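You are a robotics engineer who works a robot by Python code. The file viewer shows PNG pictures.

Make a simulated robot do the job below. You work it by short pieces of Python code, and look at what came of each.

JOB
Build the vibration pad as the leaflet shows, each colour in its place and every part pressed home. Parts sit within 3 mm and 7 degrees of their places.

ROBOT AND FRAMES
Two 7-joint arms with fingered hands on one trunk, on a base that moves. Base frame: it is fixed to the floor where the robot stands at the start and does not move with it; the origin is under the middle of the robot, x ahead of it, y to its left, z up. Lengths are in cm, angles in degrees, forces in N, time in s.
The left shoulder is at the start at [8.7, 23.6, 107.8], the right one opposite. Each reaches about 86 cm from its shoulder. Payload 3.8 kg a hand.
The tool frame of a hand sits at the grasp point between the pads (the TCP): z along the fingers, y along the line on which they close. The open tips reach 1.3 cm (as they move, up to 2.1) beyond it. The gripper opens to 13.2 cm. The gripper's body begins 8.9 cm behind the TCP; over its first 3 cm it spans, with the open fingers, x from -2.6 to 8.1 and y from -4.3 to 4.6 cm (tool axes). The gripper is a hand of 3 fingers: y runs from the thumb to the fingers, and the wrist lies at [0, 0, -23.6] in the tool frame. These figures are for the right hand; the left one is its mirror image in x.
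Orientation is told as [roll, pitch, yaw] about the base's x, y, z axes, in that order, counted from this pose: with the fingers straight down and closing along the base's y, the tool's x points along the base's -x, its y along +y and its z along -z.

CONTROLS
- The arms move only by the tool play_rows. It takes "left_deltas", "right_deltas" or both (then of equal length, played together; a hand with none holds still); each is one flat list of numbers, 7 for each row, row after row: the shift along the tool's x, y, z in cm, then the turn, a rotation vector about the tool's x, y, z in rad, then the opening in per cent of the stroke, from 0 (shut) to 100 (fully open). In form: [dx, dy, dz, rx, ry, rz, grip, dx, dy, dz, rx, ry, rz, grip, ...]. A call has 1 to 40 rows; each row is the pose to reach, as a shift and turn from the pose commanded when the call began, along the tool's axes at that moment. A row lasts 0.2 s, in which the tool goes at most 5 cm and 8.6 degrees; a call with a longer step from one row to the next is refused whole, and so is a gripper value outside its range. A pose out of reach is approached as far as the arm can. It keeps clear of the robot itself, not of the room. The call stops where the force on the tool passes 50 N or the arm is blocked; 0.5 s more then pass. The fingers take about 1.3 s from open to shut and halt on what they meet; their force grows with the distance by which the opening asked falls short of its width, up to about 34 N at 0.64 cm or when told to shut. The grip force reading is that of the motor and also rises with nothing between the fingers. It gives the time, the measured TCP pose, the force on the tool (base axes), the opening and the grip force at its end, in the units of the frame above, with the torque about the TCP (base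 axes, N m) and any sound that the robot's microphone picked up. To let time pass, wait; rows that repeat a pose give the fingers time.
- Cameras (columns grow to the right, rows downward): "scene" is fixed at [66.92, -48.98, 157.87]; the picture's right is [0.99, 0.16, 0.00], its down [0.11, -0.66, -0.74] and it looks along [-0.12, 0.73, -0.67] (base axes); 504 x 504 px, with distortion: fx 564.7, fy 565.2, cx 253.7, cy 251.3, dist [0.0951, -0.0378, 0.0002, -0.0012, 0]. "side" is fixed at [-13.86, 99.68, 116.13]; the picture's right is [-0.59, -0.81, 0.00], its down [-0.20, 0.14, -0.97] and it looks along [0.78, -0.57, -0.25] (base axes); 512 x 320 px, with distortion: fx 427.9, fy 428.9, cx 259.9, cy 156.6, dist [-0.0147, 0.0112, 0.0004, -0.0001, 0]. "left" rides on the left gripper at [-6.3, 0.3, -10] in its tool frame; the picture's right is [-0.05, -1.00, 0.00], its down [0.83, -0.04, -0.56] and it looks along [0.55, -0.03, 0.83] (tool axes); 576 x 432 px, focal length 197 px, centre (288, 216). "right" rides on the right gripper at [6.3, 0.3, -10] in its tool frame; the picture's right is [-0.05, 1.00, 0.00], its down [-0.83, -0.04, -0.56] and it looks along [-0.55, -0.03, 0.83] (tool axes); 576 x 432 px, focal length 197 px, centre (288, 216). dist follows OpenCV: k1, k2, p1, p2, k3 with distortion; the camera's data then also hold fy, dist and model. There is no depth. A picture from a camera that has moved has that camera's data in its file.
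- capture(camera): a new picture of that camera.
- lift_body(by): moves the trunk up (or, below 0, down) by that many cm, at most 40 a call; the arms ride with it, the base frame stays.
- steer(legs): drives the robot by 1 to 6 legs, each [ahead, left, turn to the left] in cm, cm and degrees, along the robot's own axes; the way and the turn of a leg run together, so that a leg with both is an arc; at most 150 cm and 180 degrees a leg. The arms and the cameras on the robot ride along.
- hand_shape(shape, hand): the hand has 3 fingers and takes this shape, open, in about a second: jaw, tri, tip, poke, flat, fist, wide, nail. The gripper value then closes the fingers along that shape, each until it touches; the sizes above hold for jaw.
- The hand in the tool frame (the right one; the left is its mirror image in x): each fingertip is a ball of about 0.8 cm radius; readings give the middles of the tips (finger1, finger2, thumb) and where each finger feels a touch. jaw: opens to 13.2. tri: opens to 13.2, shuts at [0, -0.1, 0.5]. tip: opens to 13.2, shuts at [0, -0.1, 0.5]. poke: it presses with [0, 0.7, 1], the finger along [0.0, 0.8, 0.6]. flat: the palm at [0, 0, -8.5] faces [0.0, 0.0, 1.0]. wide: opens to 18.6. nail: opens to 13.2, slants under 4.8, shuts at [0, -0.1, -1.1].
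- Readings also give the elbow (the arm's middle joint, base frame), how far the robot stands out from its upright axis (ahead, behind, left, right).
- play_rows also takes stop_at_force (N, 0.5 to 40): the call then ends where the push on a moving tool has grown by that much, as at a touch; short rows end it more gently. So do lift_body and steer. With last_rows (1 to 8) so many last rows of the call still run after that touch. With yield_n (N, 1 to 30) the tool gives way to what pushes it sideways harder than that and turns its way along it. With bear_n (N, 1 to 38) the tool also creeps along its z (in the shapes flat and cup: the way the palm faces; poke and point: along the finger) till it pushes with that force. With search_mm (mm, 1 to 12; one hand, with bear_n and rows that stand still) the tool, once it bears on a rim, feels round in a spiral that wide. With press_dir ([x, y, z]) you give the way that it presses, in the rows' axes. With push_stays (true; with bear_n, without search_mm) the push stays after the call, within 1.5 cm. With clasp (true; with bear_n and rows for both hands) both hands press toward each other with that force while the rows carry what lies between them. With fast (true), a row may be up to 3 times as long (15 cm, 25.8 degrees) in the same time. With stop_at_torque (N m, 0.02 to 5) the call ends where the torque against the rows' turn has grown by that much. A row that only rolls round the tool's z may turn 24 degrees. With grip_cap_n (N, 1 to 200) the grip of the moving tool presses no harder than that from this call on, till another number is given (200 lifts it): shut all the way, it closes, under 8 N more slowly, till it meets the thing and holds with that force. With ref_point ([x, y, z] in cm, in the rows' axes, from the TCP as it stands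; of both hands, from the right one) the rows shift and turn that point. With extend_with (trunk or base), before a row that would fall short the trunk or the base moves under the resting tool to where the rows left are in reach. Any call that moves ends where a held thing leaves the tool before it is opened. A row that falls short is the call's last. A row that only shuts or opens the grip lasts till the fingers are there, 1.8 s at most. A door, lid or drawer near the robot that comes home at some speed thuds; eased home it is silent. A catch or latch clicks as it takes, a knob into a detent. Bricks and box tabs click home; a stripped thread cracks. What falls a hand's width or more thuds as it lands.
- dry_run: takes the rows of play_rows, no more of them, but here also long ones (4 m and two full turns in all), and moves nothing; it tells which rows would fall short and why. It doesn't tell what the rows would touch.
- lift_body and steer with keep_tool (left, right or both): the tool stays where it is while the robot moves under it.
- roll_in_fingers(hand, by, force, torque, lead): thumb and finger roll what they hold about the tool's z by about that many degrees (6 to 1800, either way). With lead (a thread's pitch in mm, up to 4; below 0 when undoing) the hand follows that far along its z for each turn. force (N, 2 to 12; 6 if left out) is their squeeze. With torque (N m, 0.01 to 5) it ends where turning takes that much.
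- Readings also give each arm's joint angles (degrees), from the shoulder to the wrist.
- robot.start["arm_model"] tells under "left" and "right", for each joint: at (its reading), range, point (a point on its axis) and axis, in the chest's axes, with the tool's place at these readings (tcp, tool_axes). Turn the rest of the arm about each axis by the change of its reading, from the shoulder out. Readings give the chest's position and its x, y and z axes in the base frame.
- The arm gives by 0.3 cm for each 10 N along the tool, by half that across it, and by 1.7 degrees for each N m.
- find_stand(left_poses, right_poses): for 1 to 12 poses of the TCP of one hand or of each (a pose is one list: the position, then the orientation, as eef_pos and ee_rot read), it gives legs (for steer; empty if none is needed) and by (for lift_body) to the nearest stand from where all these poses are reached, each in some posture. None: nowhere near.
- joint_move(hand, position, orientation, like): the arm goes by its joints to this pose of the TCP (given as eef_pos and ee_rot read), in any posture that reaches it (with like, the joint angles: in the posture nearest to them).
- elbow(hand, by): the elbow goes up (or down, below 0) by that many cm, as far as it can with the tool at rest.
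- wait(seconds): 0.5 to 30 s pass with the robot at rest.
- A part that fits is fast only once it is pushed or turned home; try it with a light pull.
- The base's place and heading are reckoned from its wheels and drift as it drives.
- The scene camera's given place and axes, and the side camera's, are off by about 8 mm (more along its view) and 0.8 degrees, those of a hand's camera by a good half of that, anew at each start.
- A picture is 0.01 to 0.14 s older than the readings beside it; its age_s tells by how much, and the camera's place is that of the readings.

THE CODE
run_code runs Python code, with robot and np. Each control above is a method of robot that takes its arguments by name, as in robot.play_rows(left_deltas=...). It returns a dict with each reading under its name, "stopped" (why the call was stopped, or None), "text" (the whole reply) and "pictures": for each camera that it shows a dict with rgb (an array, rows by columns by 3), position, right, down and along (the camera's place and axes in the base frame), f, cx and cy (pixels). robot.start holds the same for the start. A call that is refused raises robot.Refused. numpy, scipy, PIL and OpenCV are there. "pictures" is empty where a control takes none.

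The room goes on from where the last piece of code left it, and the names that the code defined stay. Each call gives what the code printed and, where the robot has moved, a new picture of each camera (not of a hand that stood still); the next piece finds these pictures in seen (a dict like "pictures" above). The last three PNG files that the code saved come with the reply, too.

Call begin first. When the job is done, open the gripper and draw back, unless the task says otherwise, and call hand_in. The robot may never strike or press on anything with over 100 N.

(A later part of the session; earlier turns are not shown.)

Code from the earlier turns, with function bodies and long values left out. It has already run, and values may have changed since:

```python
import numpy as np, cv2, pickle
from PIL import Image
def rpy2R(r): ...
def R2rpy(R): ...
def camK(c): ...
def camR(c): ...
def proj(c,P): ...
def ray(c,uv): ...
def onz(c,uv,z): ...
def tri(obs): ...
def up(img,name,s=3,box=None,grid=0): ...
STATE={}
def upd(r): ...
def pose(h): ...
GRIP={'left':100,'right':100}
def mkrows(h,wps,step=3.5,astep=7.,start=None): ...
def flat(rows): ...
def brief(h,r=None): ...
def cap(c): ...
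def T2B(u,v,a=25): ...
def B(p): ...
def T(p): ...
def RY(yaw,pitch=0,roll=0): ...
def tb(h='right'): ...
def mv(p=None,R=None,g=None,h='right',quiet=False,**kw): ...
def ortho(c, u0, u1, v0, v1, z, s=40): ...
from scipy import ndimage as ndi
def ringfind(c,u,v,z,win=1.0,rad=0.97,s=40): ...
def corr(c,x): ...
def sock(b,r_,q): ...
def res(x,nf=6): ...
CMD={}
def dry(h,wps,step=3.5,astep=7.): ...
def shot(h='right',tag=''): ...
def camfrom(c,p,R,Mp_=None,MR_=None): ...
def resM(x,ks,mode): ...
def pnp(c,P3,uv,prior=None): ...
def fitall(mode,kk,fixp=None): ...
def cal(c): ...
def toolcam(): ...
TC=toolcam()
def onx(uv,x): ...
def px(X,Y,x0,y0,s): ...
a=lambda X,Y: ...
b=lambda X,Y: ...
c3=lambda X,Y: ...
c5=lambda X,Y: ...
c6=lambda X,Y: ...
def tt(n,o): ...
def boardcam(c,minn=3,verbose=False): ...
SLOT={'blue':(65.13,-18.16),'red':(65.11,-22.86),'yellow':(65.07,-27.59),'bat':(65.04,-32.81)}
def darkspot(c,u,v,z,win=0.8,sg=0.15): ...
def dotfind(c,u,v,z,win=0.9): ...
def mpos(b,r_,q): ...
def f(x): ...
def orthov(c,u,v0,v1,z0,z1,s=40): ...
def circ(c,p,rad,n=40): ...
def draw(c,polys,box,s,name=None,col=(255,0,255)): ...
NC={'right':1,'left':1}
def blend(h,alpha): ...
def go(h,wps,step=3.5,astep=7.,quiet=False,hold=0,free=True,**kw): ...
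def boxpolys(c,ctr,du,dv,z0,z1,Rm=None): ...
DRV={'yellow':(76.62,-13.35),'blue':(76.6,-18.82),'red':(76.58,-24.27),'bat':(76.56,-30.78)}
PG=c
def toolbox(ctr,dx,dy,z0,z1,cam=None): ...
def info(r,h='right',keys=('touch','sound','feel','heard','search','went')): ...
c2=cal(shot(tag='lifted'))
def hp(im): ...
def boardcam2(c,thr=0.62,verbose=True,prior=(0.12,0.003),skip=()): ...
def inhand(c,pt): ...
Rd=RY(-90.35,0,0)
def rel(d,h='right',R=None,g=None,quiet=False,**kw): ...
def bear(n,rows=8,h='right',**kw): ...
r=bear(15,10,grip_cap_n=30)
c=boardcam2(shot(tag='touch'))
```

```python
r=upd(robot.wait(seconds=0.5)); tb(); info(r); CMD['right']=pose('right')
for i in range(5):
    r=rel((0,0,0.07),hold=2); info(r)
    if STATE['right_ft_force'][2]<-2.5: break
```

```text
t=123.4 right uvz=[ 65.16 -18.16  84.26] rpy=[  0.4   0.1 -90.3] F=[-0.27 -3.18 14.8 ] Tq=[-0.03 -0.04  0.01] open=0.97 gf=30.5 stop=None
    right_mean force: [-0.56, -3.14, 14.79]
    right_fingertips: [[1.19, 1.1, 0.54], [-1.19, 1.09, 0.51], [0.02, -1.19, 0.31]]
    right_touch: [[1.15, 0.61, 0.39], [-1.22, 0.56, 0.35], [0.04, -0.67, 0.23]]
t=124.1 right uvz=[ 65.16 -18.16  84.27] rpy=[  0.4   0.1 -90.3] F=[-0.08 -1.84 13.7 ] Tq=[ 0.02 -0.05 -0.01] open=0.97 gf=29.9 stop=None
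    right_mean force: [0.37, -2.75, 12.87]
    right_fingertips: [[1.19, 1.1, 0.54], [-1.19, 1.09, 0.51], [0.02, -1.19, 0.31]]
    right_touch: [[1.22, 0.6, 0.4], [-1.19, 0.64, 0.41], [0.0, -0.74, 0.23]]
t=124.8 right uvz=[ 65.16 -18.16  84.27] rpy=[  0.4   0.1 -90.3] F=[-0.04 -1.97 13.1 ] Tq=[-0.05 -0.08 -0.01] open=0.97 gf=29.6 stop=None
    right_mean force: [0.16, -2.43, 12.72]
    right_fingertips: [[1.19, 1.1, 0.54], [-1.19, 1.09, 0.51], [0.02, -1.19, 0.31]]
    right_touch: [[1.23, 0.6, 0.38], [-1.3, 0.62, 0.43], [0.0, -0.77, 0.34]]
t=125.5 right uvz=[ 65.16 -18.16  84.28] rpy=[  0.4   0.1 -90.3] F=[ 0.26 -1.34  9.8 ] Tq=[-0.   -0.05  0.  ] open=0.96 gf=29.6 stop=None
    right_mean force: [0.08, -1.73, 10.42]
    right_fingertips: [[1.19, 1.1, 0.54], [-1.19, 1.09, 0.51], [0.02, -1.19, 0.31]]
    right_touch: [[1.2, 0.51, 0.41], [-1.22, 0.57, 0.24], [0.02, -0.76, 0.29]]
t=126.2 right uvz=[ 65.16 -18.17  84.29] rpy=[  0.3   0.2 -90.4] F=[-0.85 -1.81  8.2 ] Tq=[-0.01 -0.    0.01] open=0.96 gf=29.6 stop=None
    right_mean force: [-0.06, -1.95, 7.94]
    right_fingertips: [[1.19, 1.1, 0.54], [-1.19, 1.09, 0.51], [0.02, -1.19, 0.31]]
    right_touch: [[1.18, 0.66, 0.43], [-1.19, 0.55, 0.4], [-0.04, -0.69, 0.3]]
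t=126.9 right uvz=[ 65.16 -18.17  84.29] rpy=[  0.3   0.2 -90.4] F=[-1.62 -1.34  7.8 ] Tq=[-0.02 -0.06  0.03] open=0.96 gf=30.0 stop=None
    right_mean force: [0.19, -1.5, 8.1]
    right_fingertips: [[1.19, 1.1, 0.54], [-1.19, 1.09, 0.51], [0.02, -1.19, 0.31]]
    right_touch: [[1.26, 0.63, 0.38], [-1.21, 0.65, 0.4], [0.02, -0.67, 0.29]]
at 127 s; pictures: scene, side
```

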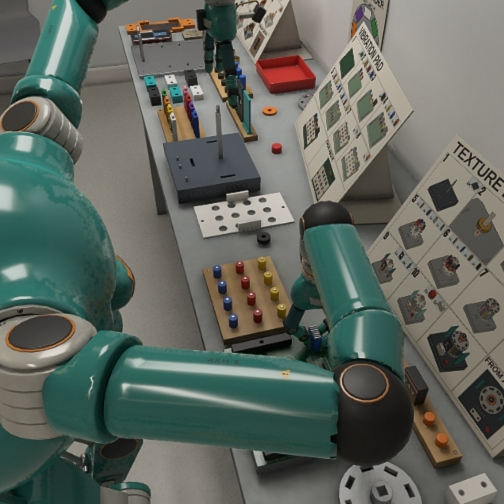

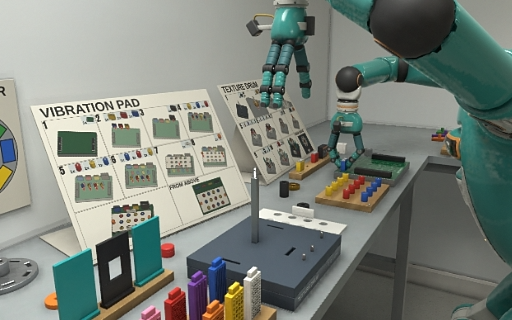

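```python
def meanF(r,h='right'): 
    return T(r.get(h+'_mean force',r[h+'_ft_force']))
def unload(target=0.,h='right',k=0.035,tol=1.0,n=6,maxstep=0.35):
    for i in range(n):
        r=rel((0,0,0),h=h,hold=2,quiet=True) if i==0 else r
        Fz=meanF(r,h)[2]
        if abs(Fz-target)<tol: break
        r=rel((0,0,float(np.clip((Fz-target)*k,-maxstep,maxstep))),h=h,hold=4,quiet=True)
        print('   unload: z',STATE[h+'_eef_pos'][2],'F',meanF(r,h),[l for l in r['text'].split('\n') if 'heard' in l])
    return r
r=unload(-3)
r=unload(0)
r=rel((0,0,0),g=24,hold=1); info(r)
CMD['right']=pose('right')
r=rel((0,0,4),step=1.5); info(r)
c=boardcam2(shot(tag='after'))
draw(c,boxpolys(c,SLOT['blue'],1.25,3.0,82.42,85.12),(240,110,360,240),7,'a.png');
```

```text
unload: z 84.33 F [ 0.04 -0.01  0.81] []
   unload: z 84.35 F [ 0.45 -0.18 -2.27] []
   unload: z 84.34 F [ 0.02 -0.12 -0.58] []
t=133.0 right uvz=[ 65.08 -18.26  84.35] rpy=[  0.1   0.  -90.2] F=[-0.83 -0.6   0.5 ] Tq=[ 0.   -0.01  0.02] open=3.2 gf=0.2 stop=None
    right_mean force: [0.06, -0.08, 0.21]
    right_fingertips: [[1.27, 2.28, 0.57], [-1.1, 2.35, 0.56], [-0.01, -2.57, 0.49]]
t=134.0 right uvz=[ 65.12 -18.26  88.48] rpy=[  0.2   0.1 -90.3] F=[ 0.85 -0.07  0.  ] Tq=[-0.02 -0.02 -0.02] open=3.2 gf=0.0 stop=None
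    right_fingertips: [[1.27, 2.28, 0.57], [-1.1, 2.35, 0.56], [-0.01, -2.57, 0.49]]
patches [0, 2, 3, 4, 7, 8, 9, 13, 14, 15, 16, 17, 20, 21, 22, 23] rms 0.08 tcp(vis) [ 65.16 -18.17  88.46] rpy [  0.26   0.08 -90.13] vis-read [0.02 0.12 0.05]
at 134 s; pictures: scene, right, side, a.png
```

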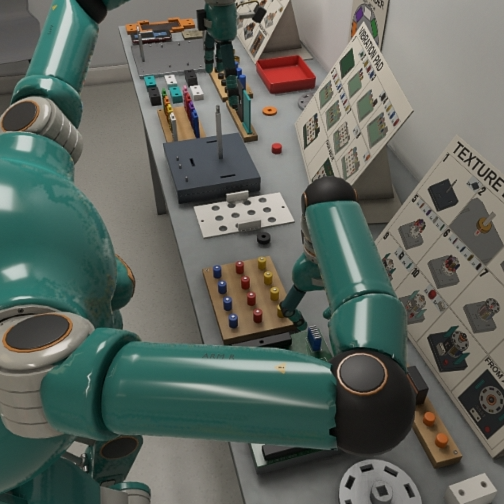

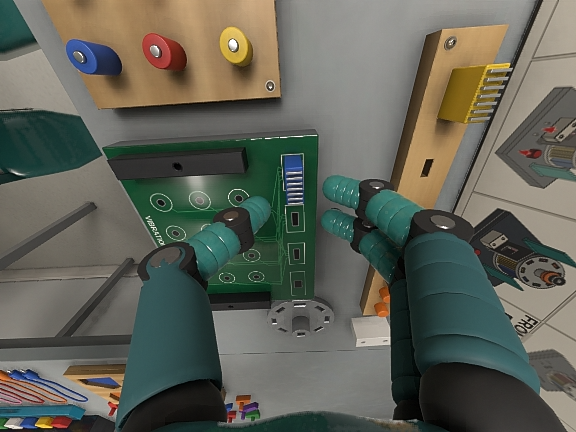

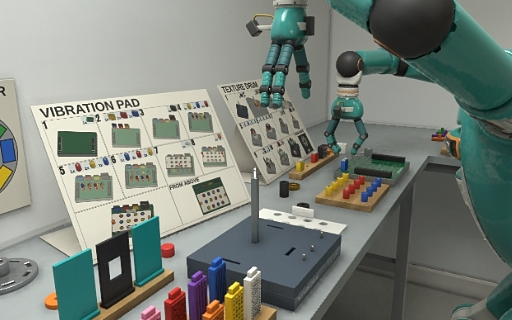

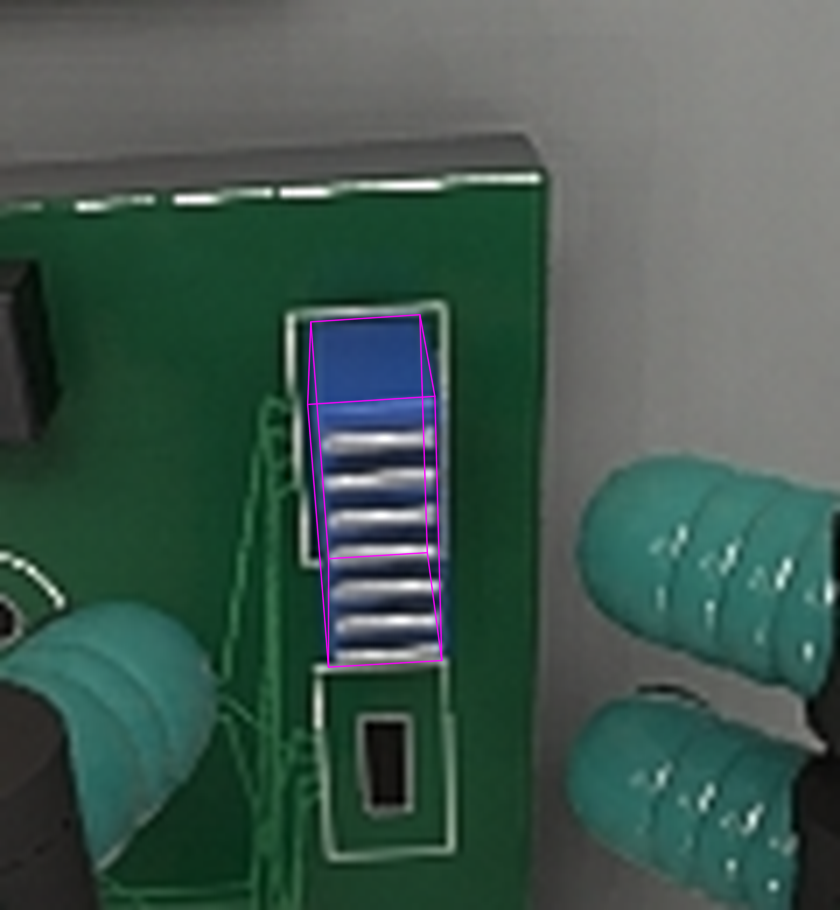

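```python
def colscore(im,col):
    g=im.astype(np.float32); r_,g_,b_=g[...,0],g[...,1],g[...,2]; s=r_+g_+b_+20
    if col=='blue': return (b_-(r_+g_)/2)/s
    if col=='red': return (r_-1.6*g_+0.3*b_)/s
    if col=='yellow': return (np.minimum(r_,g_*1.25)-b_*1.5)/s
    if col=='orange': return (r_-g_*0.7-b_)/s
    if col=='bat': return -s/300
def edge(c,col,p_in,p_out,n=80,wid=None):
    """sub-pixel position (0..1) of the steepest fall of the colour score from p_in to p_out (tool frame points); wid: list of offsets averaged"""
    sc=colscore(c['rgb'],col); t=np.linspace(0,1,n); prof=0
    for w in (wid if wid is not None else [np.zeros(3)]):
        q=proj(TC,np.array(p_in)+np.array(w)+t[:,None]*(np.array(p_out)-np.array(p_in)))
        prof=prof+ndi.map_coordinates(sc,[q[:,1],q[:,0]],order=3)
    d=-ndi.gaussian_filter1d(prof,2,order=1); k=d.argmax(); lo,hi=max(k-6,0),min(k+7,n); w=np.clip(d[lo:hi]-0.5*d[k],0,None)
    return np.array(p_in)+(t[lo:hi]@w/w.sum())*(np.array(p_out)-np.array(p_in))
def drvmeas(c,col,L=3.0,zb=2.05,W=1.25):
    xe=edge(c,col,[L/2-.4,0,zb],[L/2+.4,0,zb],wid=[[0,y,0] for y in(-.3,-.15,0,.15,.3)])[0]
    yl=edge(c,col,[L/2,-W/2+.3,zb-.35],[L/2,-W/2-.3,zb-.35],wid=[[0,0,z] for z in(-.1,0,.1)])[1]
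    yr=edge(c,col,[L/2,W/2-.3,zb-.3],[L/2,W/2+.3,zb-.3],wid=[[0,0,z] for z in(-.05,0,.1)])[1]
    return np.array([xe-L/2,(yl+yr)/2,yr-yl])
print('blue pre',drvmeas(PG,'blue'),'lifted',drvmeas(c2,'blue'))
def pick_drv(name,L=3.0,W=1.25,zg=84.0,op=26,op2=15):
    u,v=DRV[name]; u+=0.09; v+=0.02; zb=zg-81.95
    mv((u,v,89),RY(-90.3),op,quiet=True); mv((u,v,87.5),quiet=True)
    r=mv((u,v,zg),step=1.2,stop_at_force=6)
    assert not r['stopped']
    c=cal(shot(tag='pregrasp')); m=drvmeas(c,name,L,zb,W); print('pre',m)
    return c,m
c,m=pick_drv('red')
draw(c,toolbox(m[:2],3.0,1.25,2.05,-0.6),(240,140,360,260),7,'a.png');
```

```text
blue pre [0.04 0.04 1.24] lifted [ 0.08 -0.05  1.22]
t=137.8 right uvz=[ 76.66 -24.27  83.88] rpy=[ -0.2   0.1 -90.2] F=[-0.3  -0.41 -0.5 ] Tq=[-0.05 -0.03  0.  ] open=3.57 gf=0.0 stop=None
pre [-0.05  0.03  1.23]
at 138 s; pictures: scene, right, side, a.png
```

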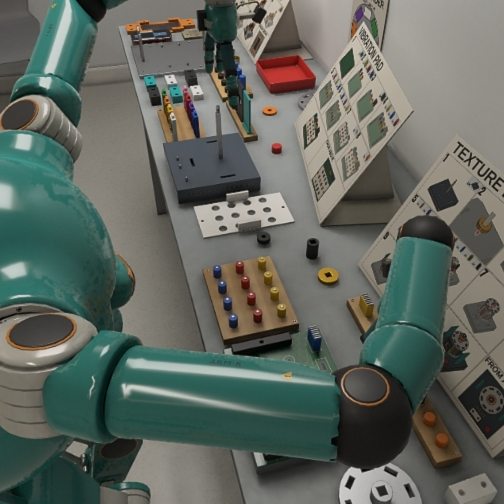

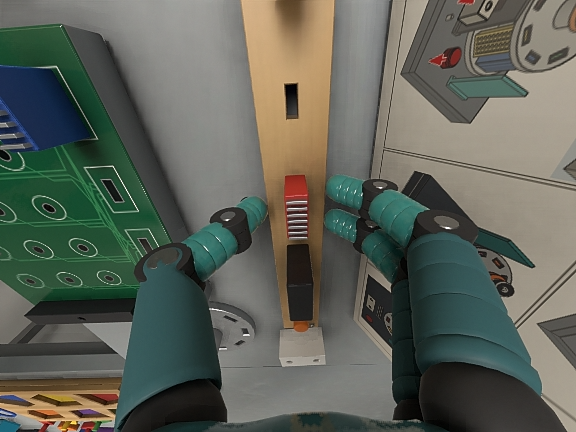

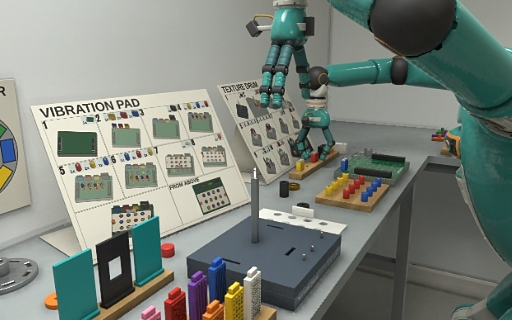

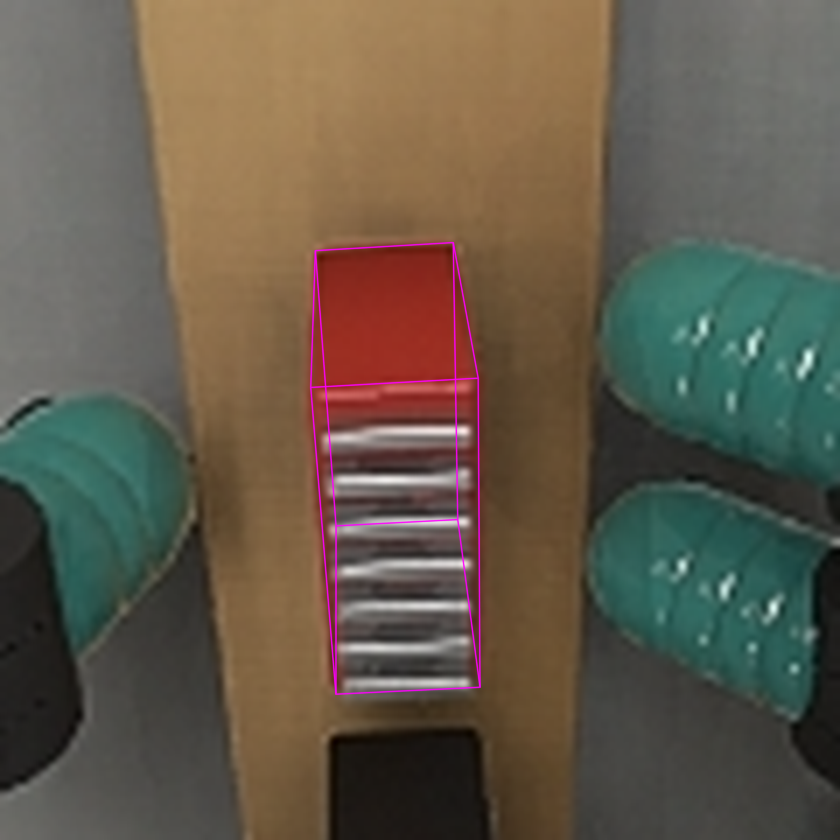

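```python
def grasp_lift(op2=15,cap_n=22,up_to=4.0,h='right'):
    rel((0,0,0),h=h,g=op2,quiet=True)
    r=rel((0,0,0),h=h,g=0,grip_cap_n=cap_n,hold=1); info(r,h)
    r=rel((0,0,1.2),h=h,step=0.4,stop_at_force=12); assert not r['stopped']
    r=rel((0,0,up_to-1.2),h=h,step=1.2,quiet=True); assert not r['stopped']
    return cal(shot(h,tag='lifted'))
def align(pt,target,dz=0.,tol=0.035,n=4,**kw):
    for i in range(n):
        c=boardcam2(shot(tag='over'),verbose=(i==0),**kw); p=inhand(c,pt); e=np.array(target[:2])-p[:2]; print('   at',p,'err',e)
        if np.abs(e).max()<tol: break
        if i<n-1: rel((e[0],e[1],dz),quiet=True)
    return c,p
def lower(pt,target,depth,f=7,step=0.1,**kw):
    r=rel((0,0,-depth),step=step,stop_at_force=f); 
    for l in r['text'].split('\n'):
        if 'heard' in l: print(l)
    c=boardcam2(shot(tag='touch'),verbose=False,**kw); p=inhand(c,pt); print('   now',p,'err',np.array(target[:2])-p[:2]); return c,p
c=grasp_lift(); m=drvmeas(c,'red'); print('held',m)
tg=SLOT['red']
mv((tg[0]-m[1],tg[1]-m[0],88),Rd,quiet=True); mv((tg[0]-m[1],tg[1]-m[0],85.75),step=1,stop_at_force=5)
c,p=align([m[0],m[1],2.85],tg,dz=-0.03)
c,p=lower([m[0],m[1],2.05],tg,p[2]+0.8-82.3)
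draw(c,toolbox(m[:2],3.0,1.25,2.05,-0.6)+boxpolys(c,tg,1.25,3.0,82.42,82.42),(240,130,360,260),7,'a.png');
```

```text
t=140.2 right uvz=[ 76.72 -24.12  84.04] rpy=[ -0.2   0.1 -90.2] F=[ 0.82 -0.38  0.6 ] Tq=[ 0.    0.03 -0.01] open=0.9 gf=21.7 stop=None
    right_mean force: [-0.06, 0.12, 0.31]
    right_fingertips: [[1.18, 1.17, 0.54], [-1.15, 1.22, 0.39], [0.04, -1.19, 0.36]]
    right_touch: [[1.27, 0.7, 0.44], [-1.04, 0.64, 0.51], [-0.02, -0.64, 0.48]]
t=141.4 right uvz=[ 76.66 -24.25  85.32] rpy=[ -0.2   0.2 -90.2] F=[ 0.14 -0.18  0.7 ] Tq=[-0.02 -0.01  0.03] open=0.92 gf=21.8 stop=None
held [ 0.1  -0.03  1.24]
t=144.9 right uvz=[ 65.15 -22.98  85.73] rpy=[ -0.1   0.2 -90.1] F=[ 0.49  0.1  -0.6 ] Tq=[-0.   -0.03  0.01] open=0.92 gf=21.8 stop=None
patches [0, 1, 3, 4, 5, 8, 9, 10, 15, 16, 17, 18, 19, 20, 22, 23] rms 0.06 tcp(vis) [ 65.19 -22.94  85.86] rpy [ -0.04   0.17 -90.08] vis-read [-0.02  0.05  0.08]
   at [ 65.16 -22.83  83.01] err [-0.05 -0.03]
   at [ 65.06 -22.79  83.02] err [ 0.05 -0.07]
   at [ 65.12 -22.9   82.92] err [-0.01  0.04]
   at [ 65.13 -22.91  82.92] err [-0.02  0.05]
t=147.8 right uvz=[ 65.06 -22.94  85.65] rpy=[ -0.1   0.2 -90.1] F=[-0.54  0.03  1.2 ] Tq=[-0.01 -0.05 -0.03] open=0.93 gf=22.0 stop=stopped in row 7 (right hand): the force on the tool changed by as much as was asked; the commanded pose now lies on the row's line, as far along as the tool got
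   now [ 65.15 -22.81  83.59] err [-0.04 -0.05]
at 148 s; pictures: scene, right, side, a.png
```

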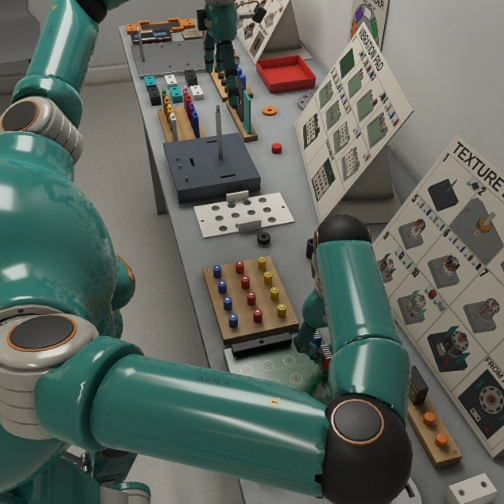

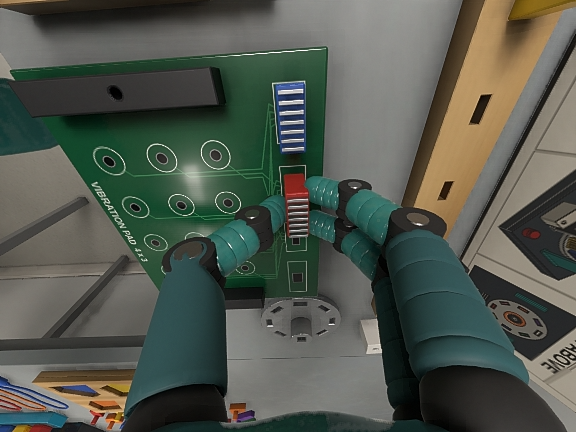

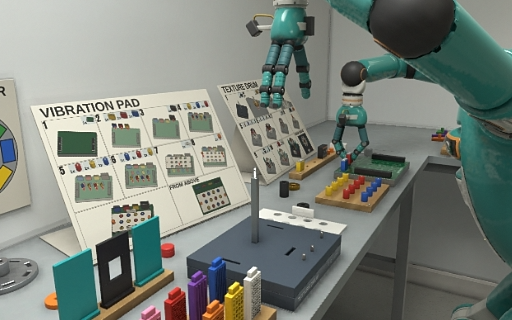

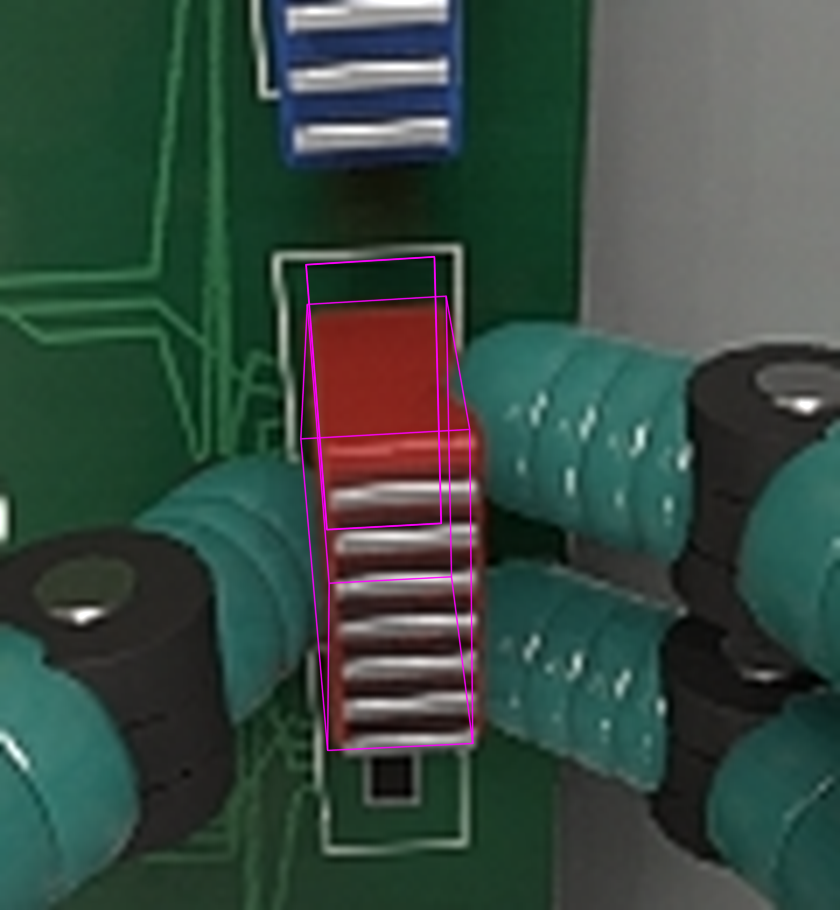

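```python
print(drvmeas(c,'red'))
r=bear(15,4,search_mm=2,grip_cap_n=30)
c=boardcam2(shot(tag='touch')); m2=drvmeas(c,'red'); print(m2,'bottom at',inhand(c,[m2[0],m2[1],2.05]),tg)
draw(c,toolbox(m[:2],3.0,1.25,2.05,-0.6)+boxpolys(c,tg,1.25,3.0,82.42,82.42),(240,130,360,260),7,'a.png');
```

```text
[ 0.09 -0.01  1.36]
t=151.9 right uvz=[ 65.17 -22.9   84.63] rpy=[  0.2   0.1 -90.3] F=[-1.47  1.35  1.4 ] Tq=[-0.01  0.04 -0.02] open=0.96 gf=29.9 stop=stopped in row 4 (right hand): it sank and bears again, or is held from two sides; the commanded pose is now the measured one
    right_mean force: [-0.14, 0.65, 6.39]
    right_fingertips: [[1.24, 1.1, 0.42], [-1.19, 1.09, 0.39], [0.04, -1.25, 0.37]]
    right_touch: [[1.18, 0.61, 0.42], [-1.11, 0.62, 0.42], [-0.04, -0.72, 0.38]]
    the right tool went since the first touch: [-0.05, 0.04, -0.66]
    heard: snap
    stopped in row 4 (right hand): it sank and bears again, or is held from two sides; the commanded pose is now the measured one
patches [0, 1, 3, 4, 5, 8, 9, 10, 14, 15, 16, 17, 18, 19, 20, 22, 23] rms 0.08 tcp(vis) [ 65.13 -22.83  84.74] rpy [  0.19   0.15 -90.11] vis-read [-0.05  0.06  0.07]
[ 0.09 -0.03  1.33] bottom at [ 65.11 -22.73  82.69] (65.11, -22.86)
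at 152 s; pictures: scene, right, side, a.png
```

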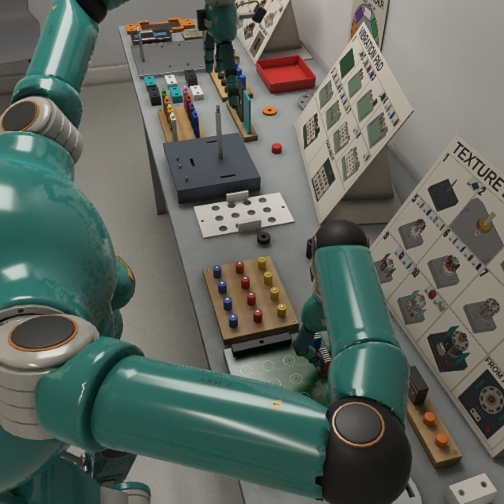

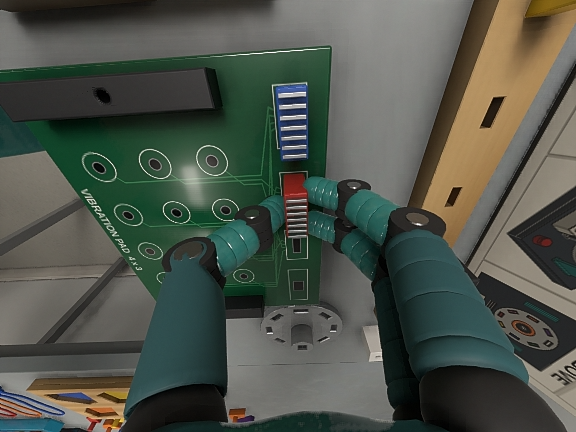

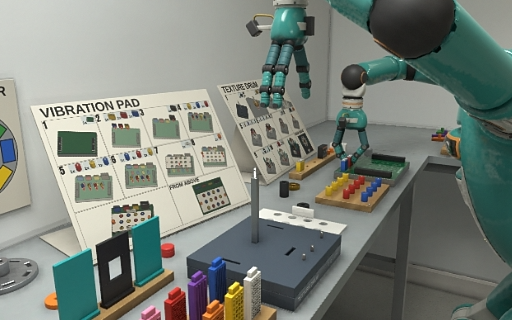

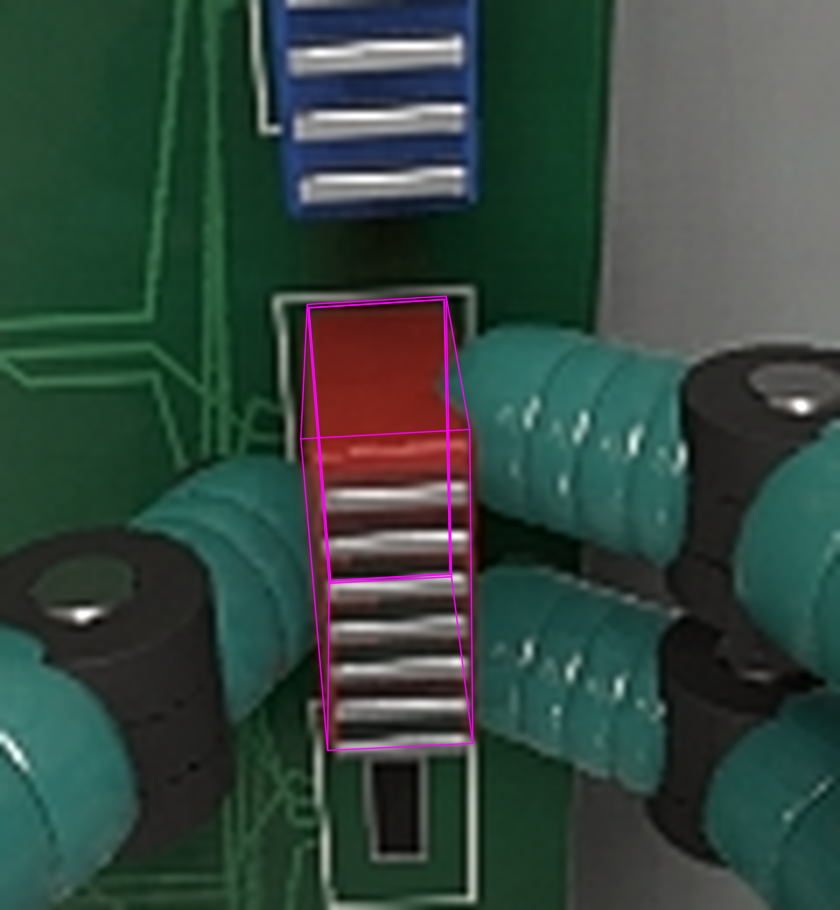

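```python
def finish(n=15,pull=-3,op=24,upz=4,h='right'):
    if n: bear(n,8,h=h)
    rel((0,0,0.03*n),h=h,hold=2,quiet=True)
    z0=STATE[h+'_eef_pos'][2]
    if pull:
        r=unload(pull,h); print('   pull: F',meanF(r,h),'rose',round(STATE[h+'_eef_pos'][2]-z0,2))
    r=unload(0,h)
    r=rel((0,0,0),h=h,g=op,hold=1,quiet=True); info(r,h)
    CMD[h]=pose(h)
    r=rel((0,0,upz),h=h,step=1.5); info(r,h)
finish()
c=boardcam2(shot(tag='after'))
draw(c,boxpolys(c,SLOT['blue'],1.25,3.0,82.42,85.07)+boxpolys(c,SLOT['red'],1.25,3.0,82.42,85.07),(240,60,360,240),6,'a.png');
```

```text
t=153.8 right uvz=[ 65.17 -22.95  84.55] rpy=[  0.3   0.3 -90.3] F=[-4.95 -0.67 15.9 ] Tq=[-0.02  0.06 -0.05] open=0.98 gf=29.7 stop=None
    right_mean force: [-3.02, -2.25, 13.34]
    right_fingertips: [[1.24, 1.1, 0.42], [-1.19, 1.09, 0.39], [0.04, -1.25, 0.37]]
    right_touch: [[1.21, 0.61, 0.36], [-1.12, 0.58, 0.4], [-0.01, -0.65, 0.39]]
   unload: z 84.63 F [-2.05  1.63 -0.78] []
   unload: z 84.64 F [-0.92  0.47 -2.52] []
   pull: F [-0.92  0.47 -2.52] rose 0.04
   unload: z 84.63 F [-2.77  0.74 -0.92] []
    right_mean force: [-0.62, -0.09, -0.05]
    right_fingertips: [[1.14, 2.23, 0.49], [-1.16, 2.28, 0.49], [-0.06, -2.46, 0.42]]
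t=161.6 right uvz=[ 65.27 -22.93  88.77] rpy=[  0.2   0.2 -90.4] F=[-0.02  0.67  0.7 ] Tq=[ 0.   -0.01 -0.02] open=3.15 gf=0.1 stop=None
    right_fingertips: [[1.14, 2.23, 0.49], [-1.16, 2.28, 0.49], [-0.06, -2.46, 0.42]]
patches [0, 1, 4, 5, 6, 8, 9, 10, 14, 15, 16, 17, 18, 19, 20, 21, 22, 23] rms 0.06 tcp(vis) [ 65.28 -22.86  88.8 ] rpy [  0.25   0.24 -90.15] vis-read [0.05 0.07 0.04]
at 162 s; pictures: scene, right, side, a.png
```

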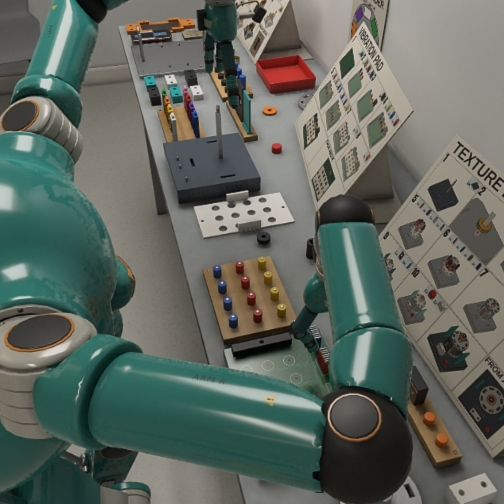

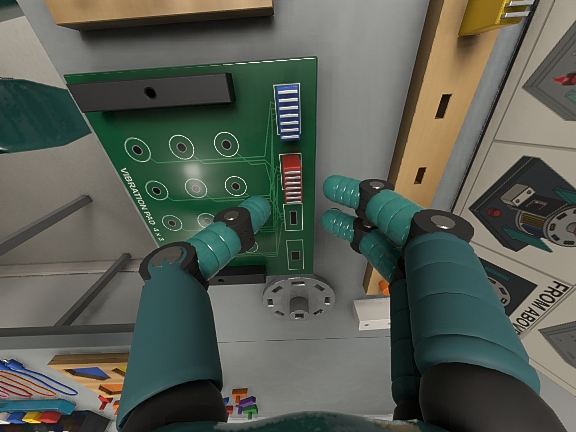

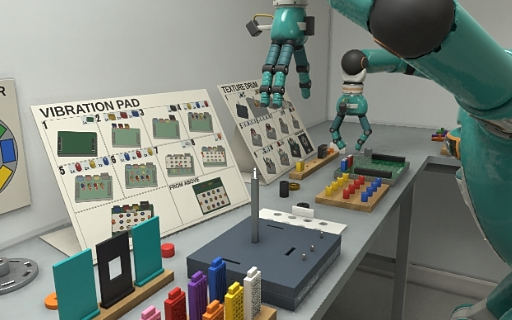

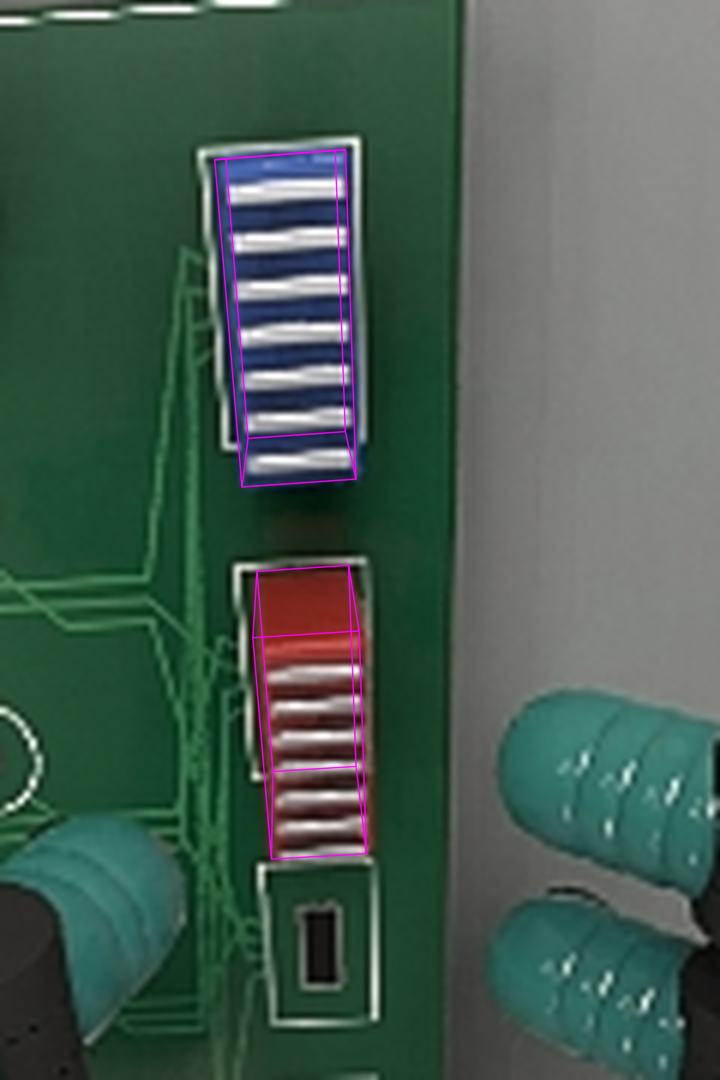

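```python
c,m0=pick_drv('yellow')
assert abs(m0[0])<0.2 and abs(m0[1])<0.2
c=grasp_lift(); m=drvmeas(c,'yellow'); print('held',m)
i1=draw(c,toolbox(m[:2],3.0,1.25,2.05,-0.6),(240,130,360,260),5)
assert abs(m[0])<0.25 and abs(m[1])<0.15
m[0]=(m[0]+m0[0])/2; m[1]=-0.06
tg=SLOT['yellow']
mv((tg[0]-m[1],tg[1]-m[0],89),Rd,quiet=True); mv((tg[0]-m[1],tg[1]-m[0],86.0),step=1,stop_at_force=5)
c,p=align([m[0],m[1],3.1],tg,dz=-0.05,tol=0.05,n=3)
c,p=lower([m[0],m[1],2.05],tg,p[2]+1.05-82.3,f=5)
i2=draw(c,toolbox(m[:2],3.0,1.25,2.05,-0.6)+boxpolys(c,tg,1.25,3.0,82.42,82.42),(240,130,360,260),5)
Image.fromarray(np.hstack([i1,i2])).save('a.png')
```

```text
t=165.4 right uvz=[ 76.75 -13.2   83.98] rpy=[ -0.2   0.1 -90.2] F=[-1.2  -0.21 -0.2 ] Tq=[0.02 0.   0.02] open=3.51 gf=0.0 stop=None
pre [ 0.12 -0.01  1.29]
t=168.2 right uvz=[ 76.73 -13.19  83.99] rpy=[ -0.2   0.1 -90.1] F=[-0.45  0.21 -0.6 ] Tq=[ 0.    0.01 -0.01] open=1.01 gf=22.2 stop=None
    right_mean force: [0.17, 0.01, 0.12]
    right_fingertips: [[1.2, 1.2, 0.46], [-1.18, 1.15, 0.54], [0.04, -1.17, 0.29]]
    right_touch: [[1.19, 0.61, 0.37], [-1.11, 0.67, 0.47], [-0.05, -0.72, 0.39]]
t=169.4 right uvz=[ 76.82 -13.32  85.21] rpy=[ -0.2   0.  -90.2] F=[ 0.92  0.56 -1.3 ] Tq=[ 0.05 -0.02  0.01] open=1.01 gf=22.3 stop=None
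held [0.18 0.01 1.32]
t=175.0 right uvz=[ 65.1  -27.74  86.03] rpy=[  0.2   0.3 -90.2] F=[ 0.18  0.14 -0.2 ] Tq=[0.   0.01 0.05] open=0.01 gf=22.2 stop=None
patches [0, 1, 2, 3, 4, 5, 6, 7, 8, 9, 10, 11, 14, 16, 17, 18, 19, 20, 21, 22] rms 0.07 tcp(vis) [ 65.07 -27.78  86.23] rpy [  0.26   0.24 -90.11] vis-read [-0.05  0.01  0.13]
   at [ 65.02 -27.61  83.13] err [0.05 0.02]
t=179.2 right uvz=[ 65.13 -27.87  84.17] rpy=[  0.1   0.3 -90.2] F=[ 0.33  0.95 -0.2 ] Tq=[ 0.01 -0.02  0.  ] open=0.01 gf=22.2 stop=None
   now [ 65.08 -27.63  82.25] err [-0.01  0.04]
at 179 s; pictures: scene, right, side, a.png
```

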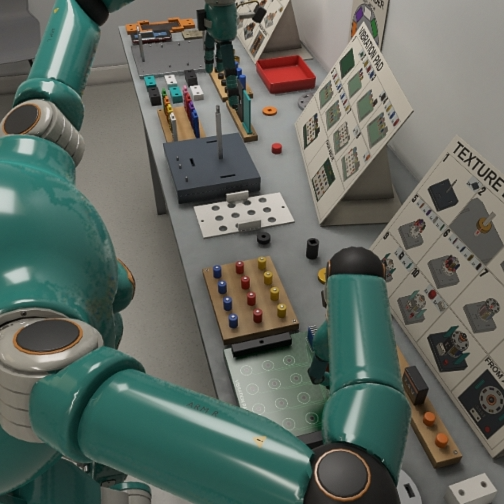

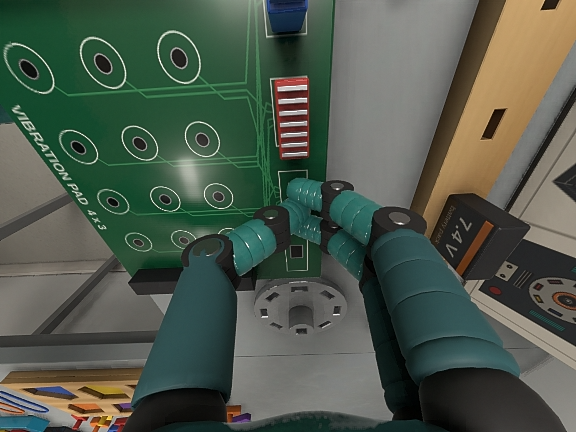

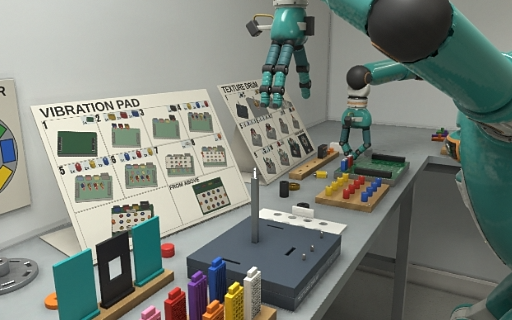

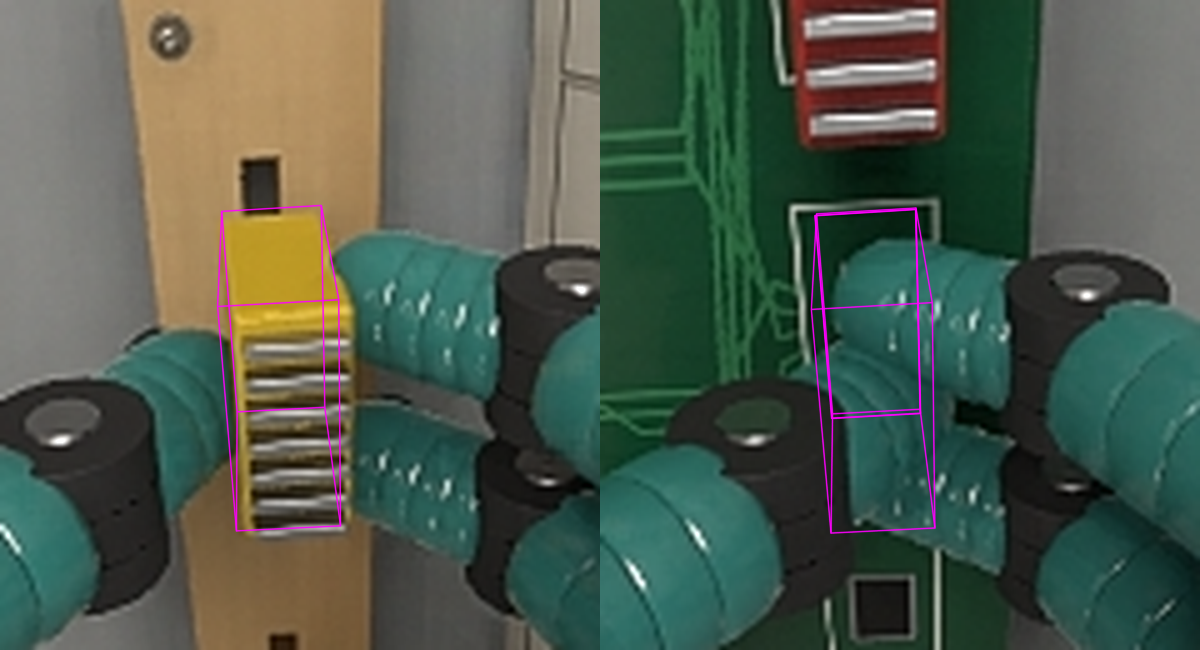

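```python
rel((0,0,6),step=1.5)
mv((70,-16,92),RY(-90),100)
Y1=cal(shot(tag='yel'))
mv((70,-13,92),RY(0))
Y2=cal(shot(tag='yel'))
up(Y1,'a.png',2); up(Y2,'b.png',2)
```

```text
t=180.3 right uvz=[ 65.12 -27.85  90.26] rpy=[  0.1   0.3 -90.3] F=[-0.23  0.22  0.  ] Tq=[-0.02 -0.    0.02] open=0.01 gf=22.0 stop=None
t=181.6 right uvz=[ 69.93 -16.11  92.04] rpy=[  0.   -0.1 -90.2] F=[ 0.6  -0.83 -0.2 ] Tq=[0.04 0.01 0.  ] open=13.18 gf=0.1 stop=None
t=184.7 right uvz=[ 70.04 -13.12  92.  ] rpy=[0.  0.  0.1] F=[-0.3  -0.41 -0.2 ] Tq=[0.02 0.   0.01] open=13.18 gf=0.0 stop=None
at 185 s; pictures: scene, right, side, a.png, b.png
```

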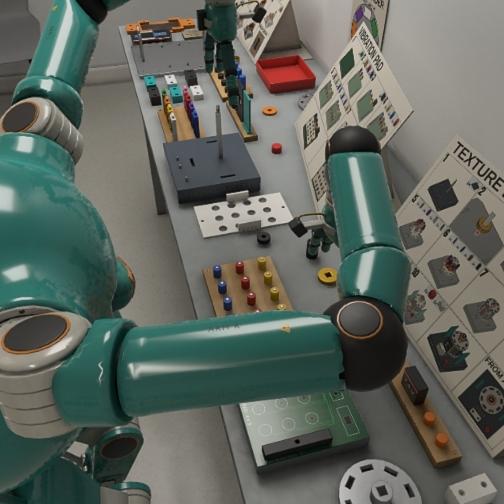

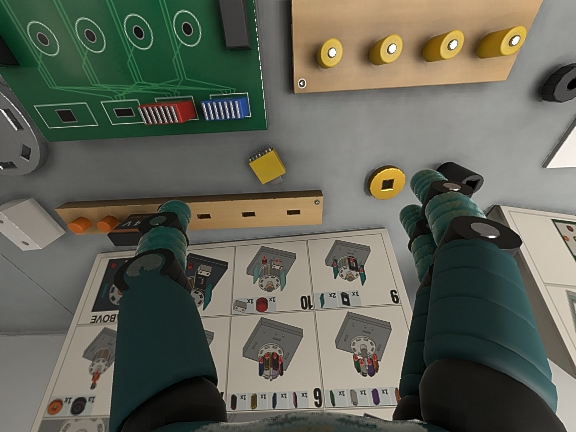

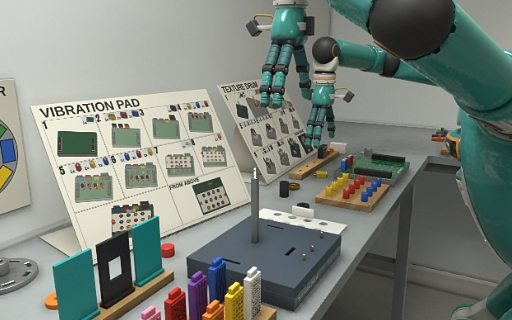

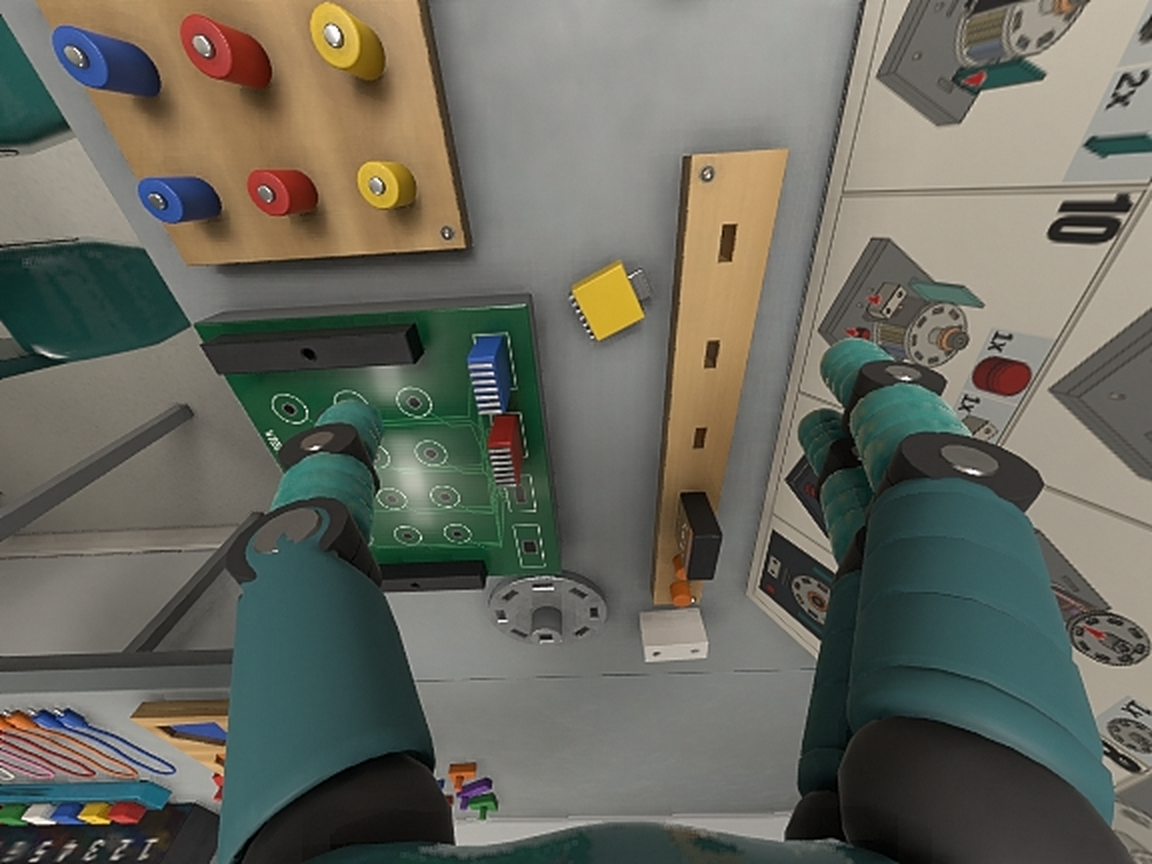

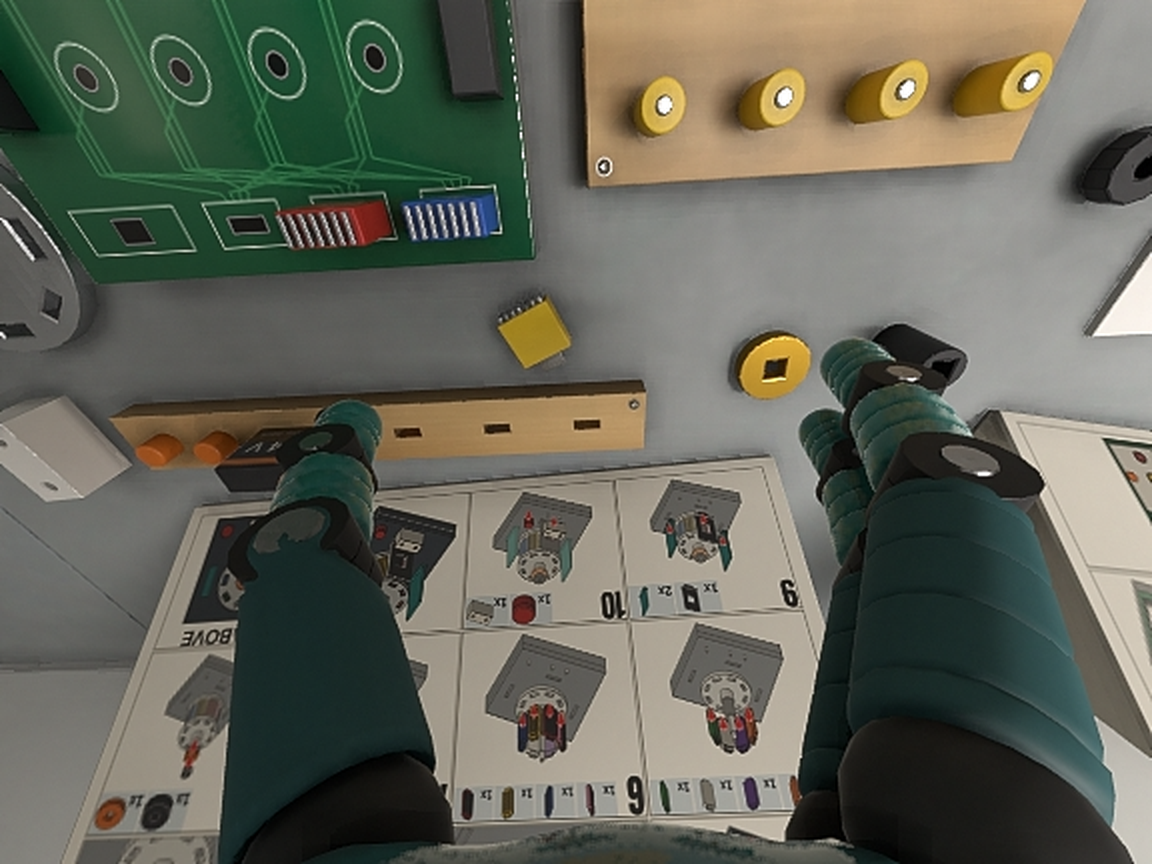

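```python
class Halt(Exception): pass
_go=go
def go(h,wps,**kw):
    r=_go(h,wps,**kw)
    hs=[l for l in r['text'].split('\n') if l.startswith('heard')]
    if hs: print('   >>',hs)
    if r['stopped'] and not ('stop_at_force' in kw and 'changed by as much' in r['stopped']):
        print(r['stopped']); tb(h); raise Halt(r['stopped'])
    return r
mv((71.3,-15.3,88),RY(25),36)
Y3=cal(shot(tag='yel'))
ims=[ortho(c,68,75,-19,-12,81.2,65) for c in (Y1,Y2,Y3)]
Image.fromarray(np.hstack(ims)).save('a.png')
up(Y3,'b.png',8,(240,120,360,220),grid=10);
```

```text
t=185.9 right uvz=[ 71.33 -15.44  87.98] rpy=[ 0.1  0.1 25.1] F=[ 0.2  0.9 -0.1] Tq=[ 0.03 -0.01  0.01] open=7.36 gf=0.0 stop=None
at 186 s; pictures: scene, right, side, a.png, b.png
```

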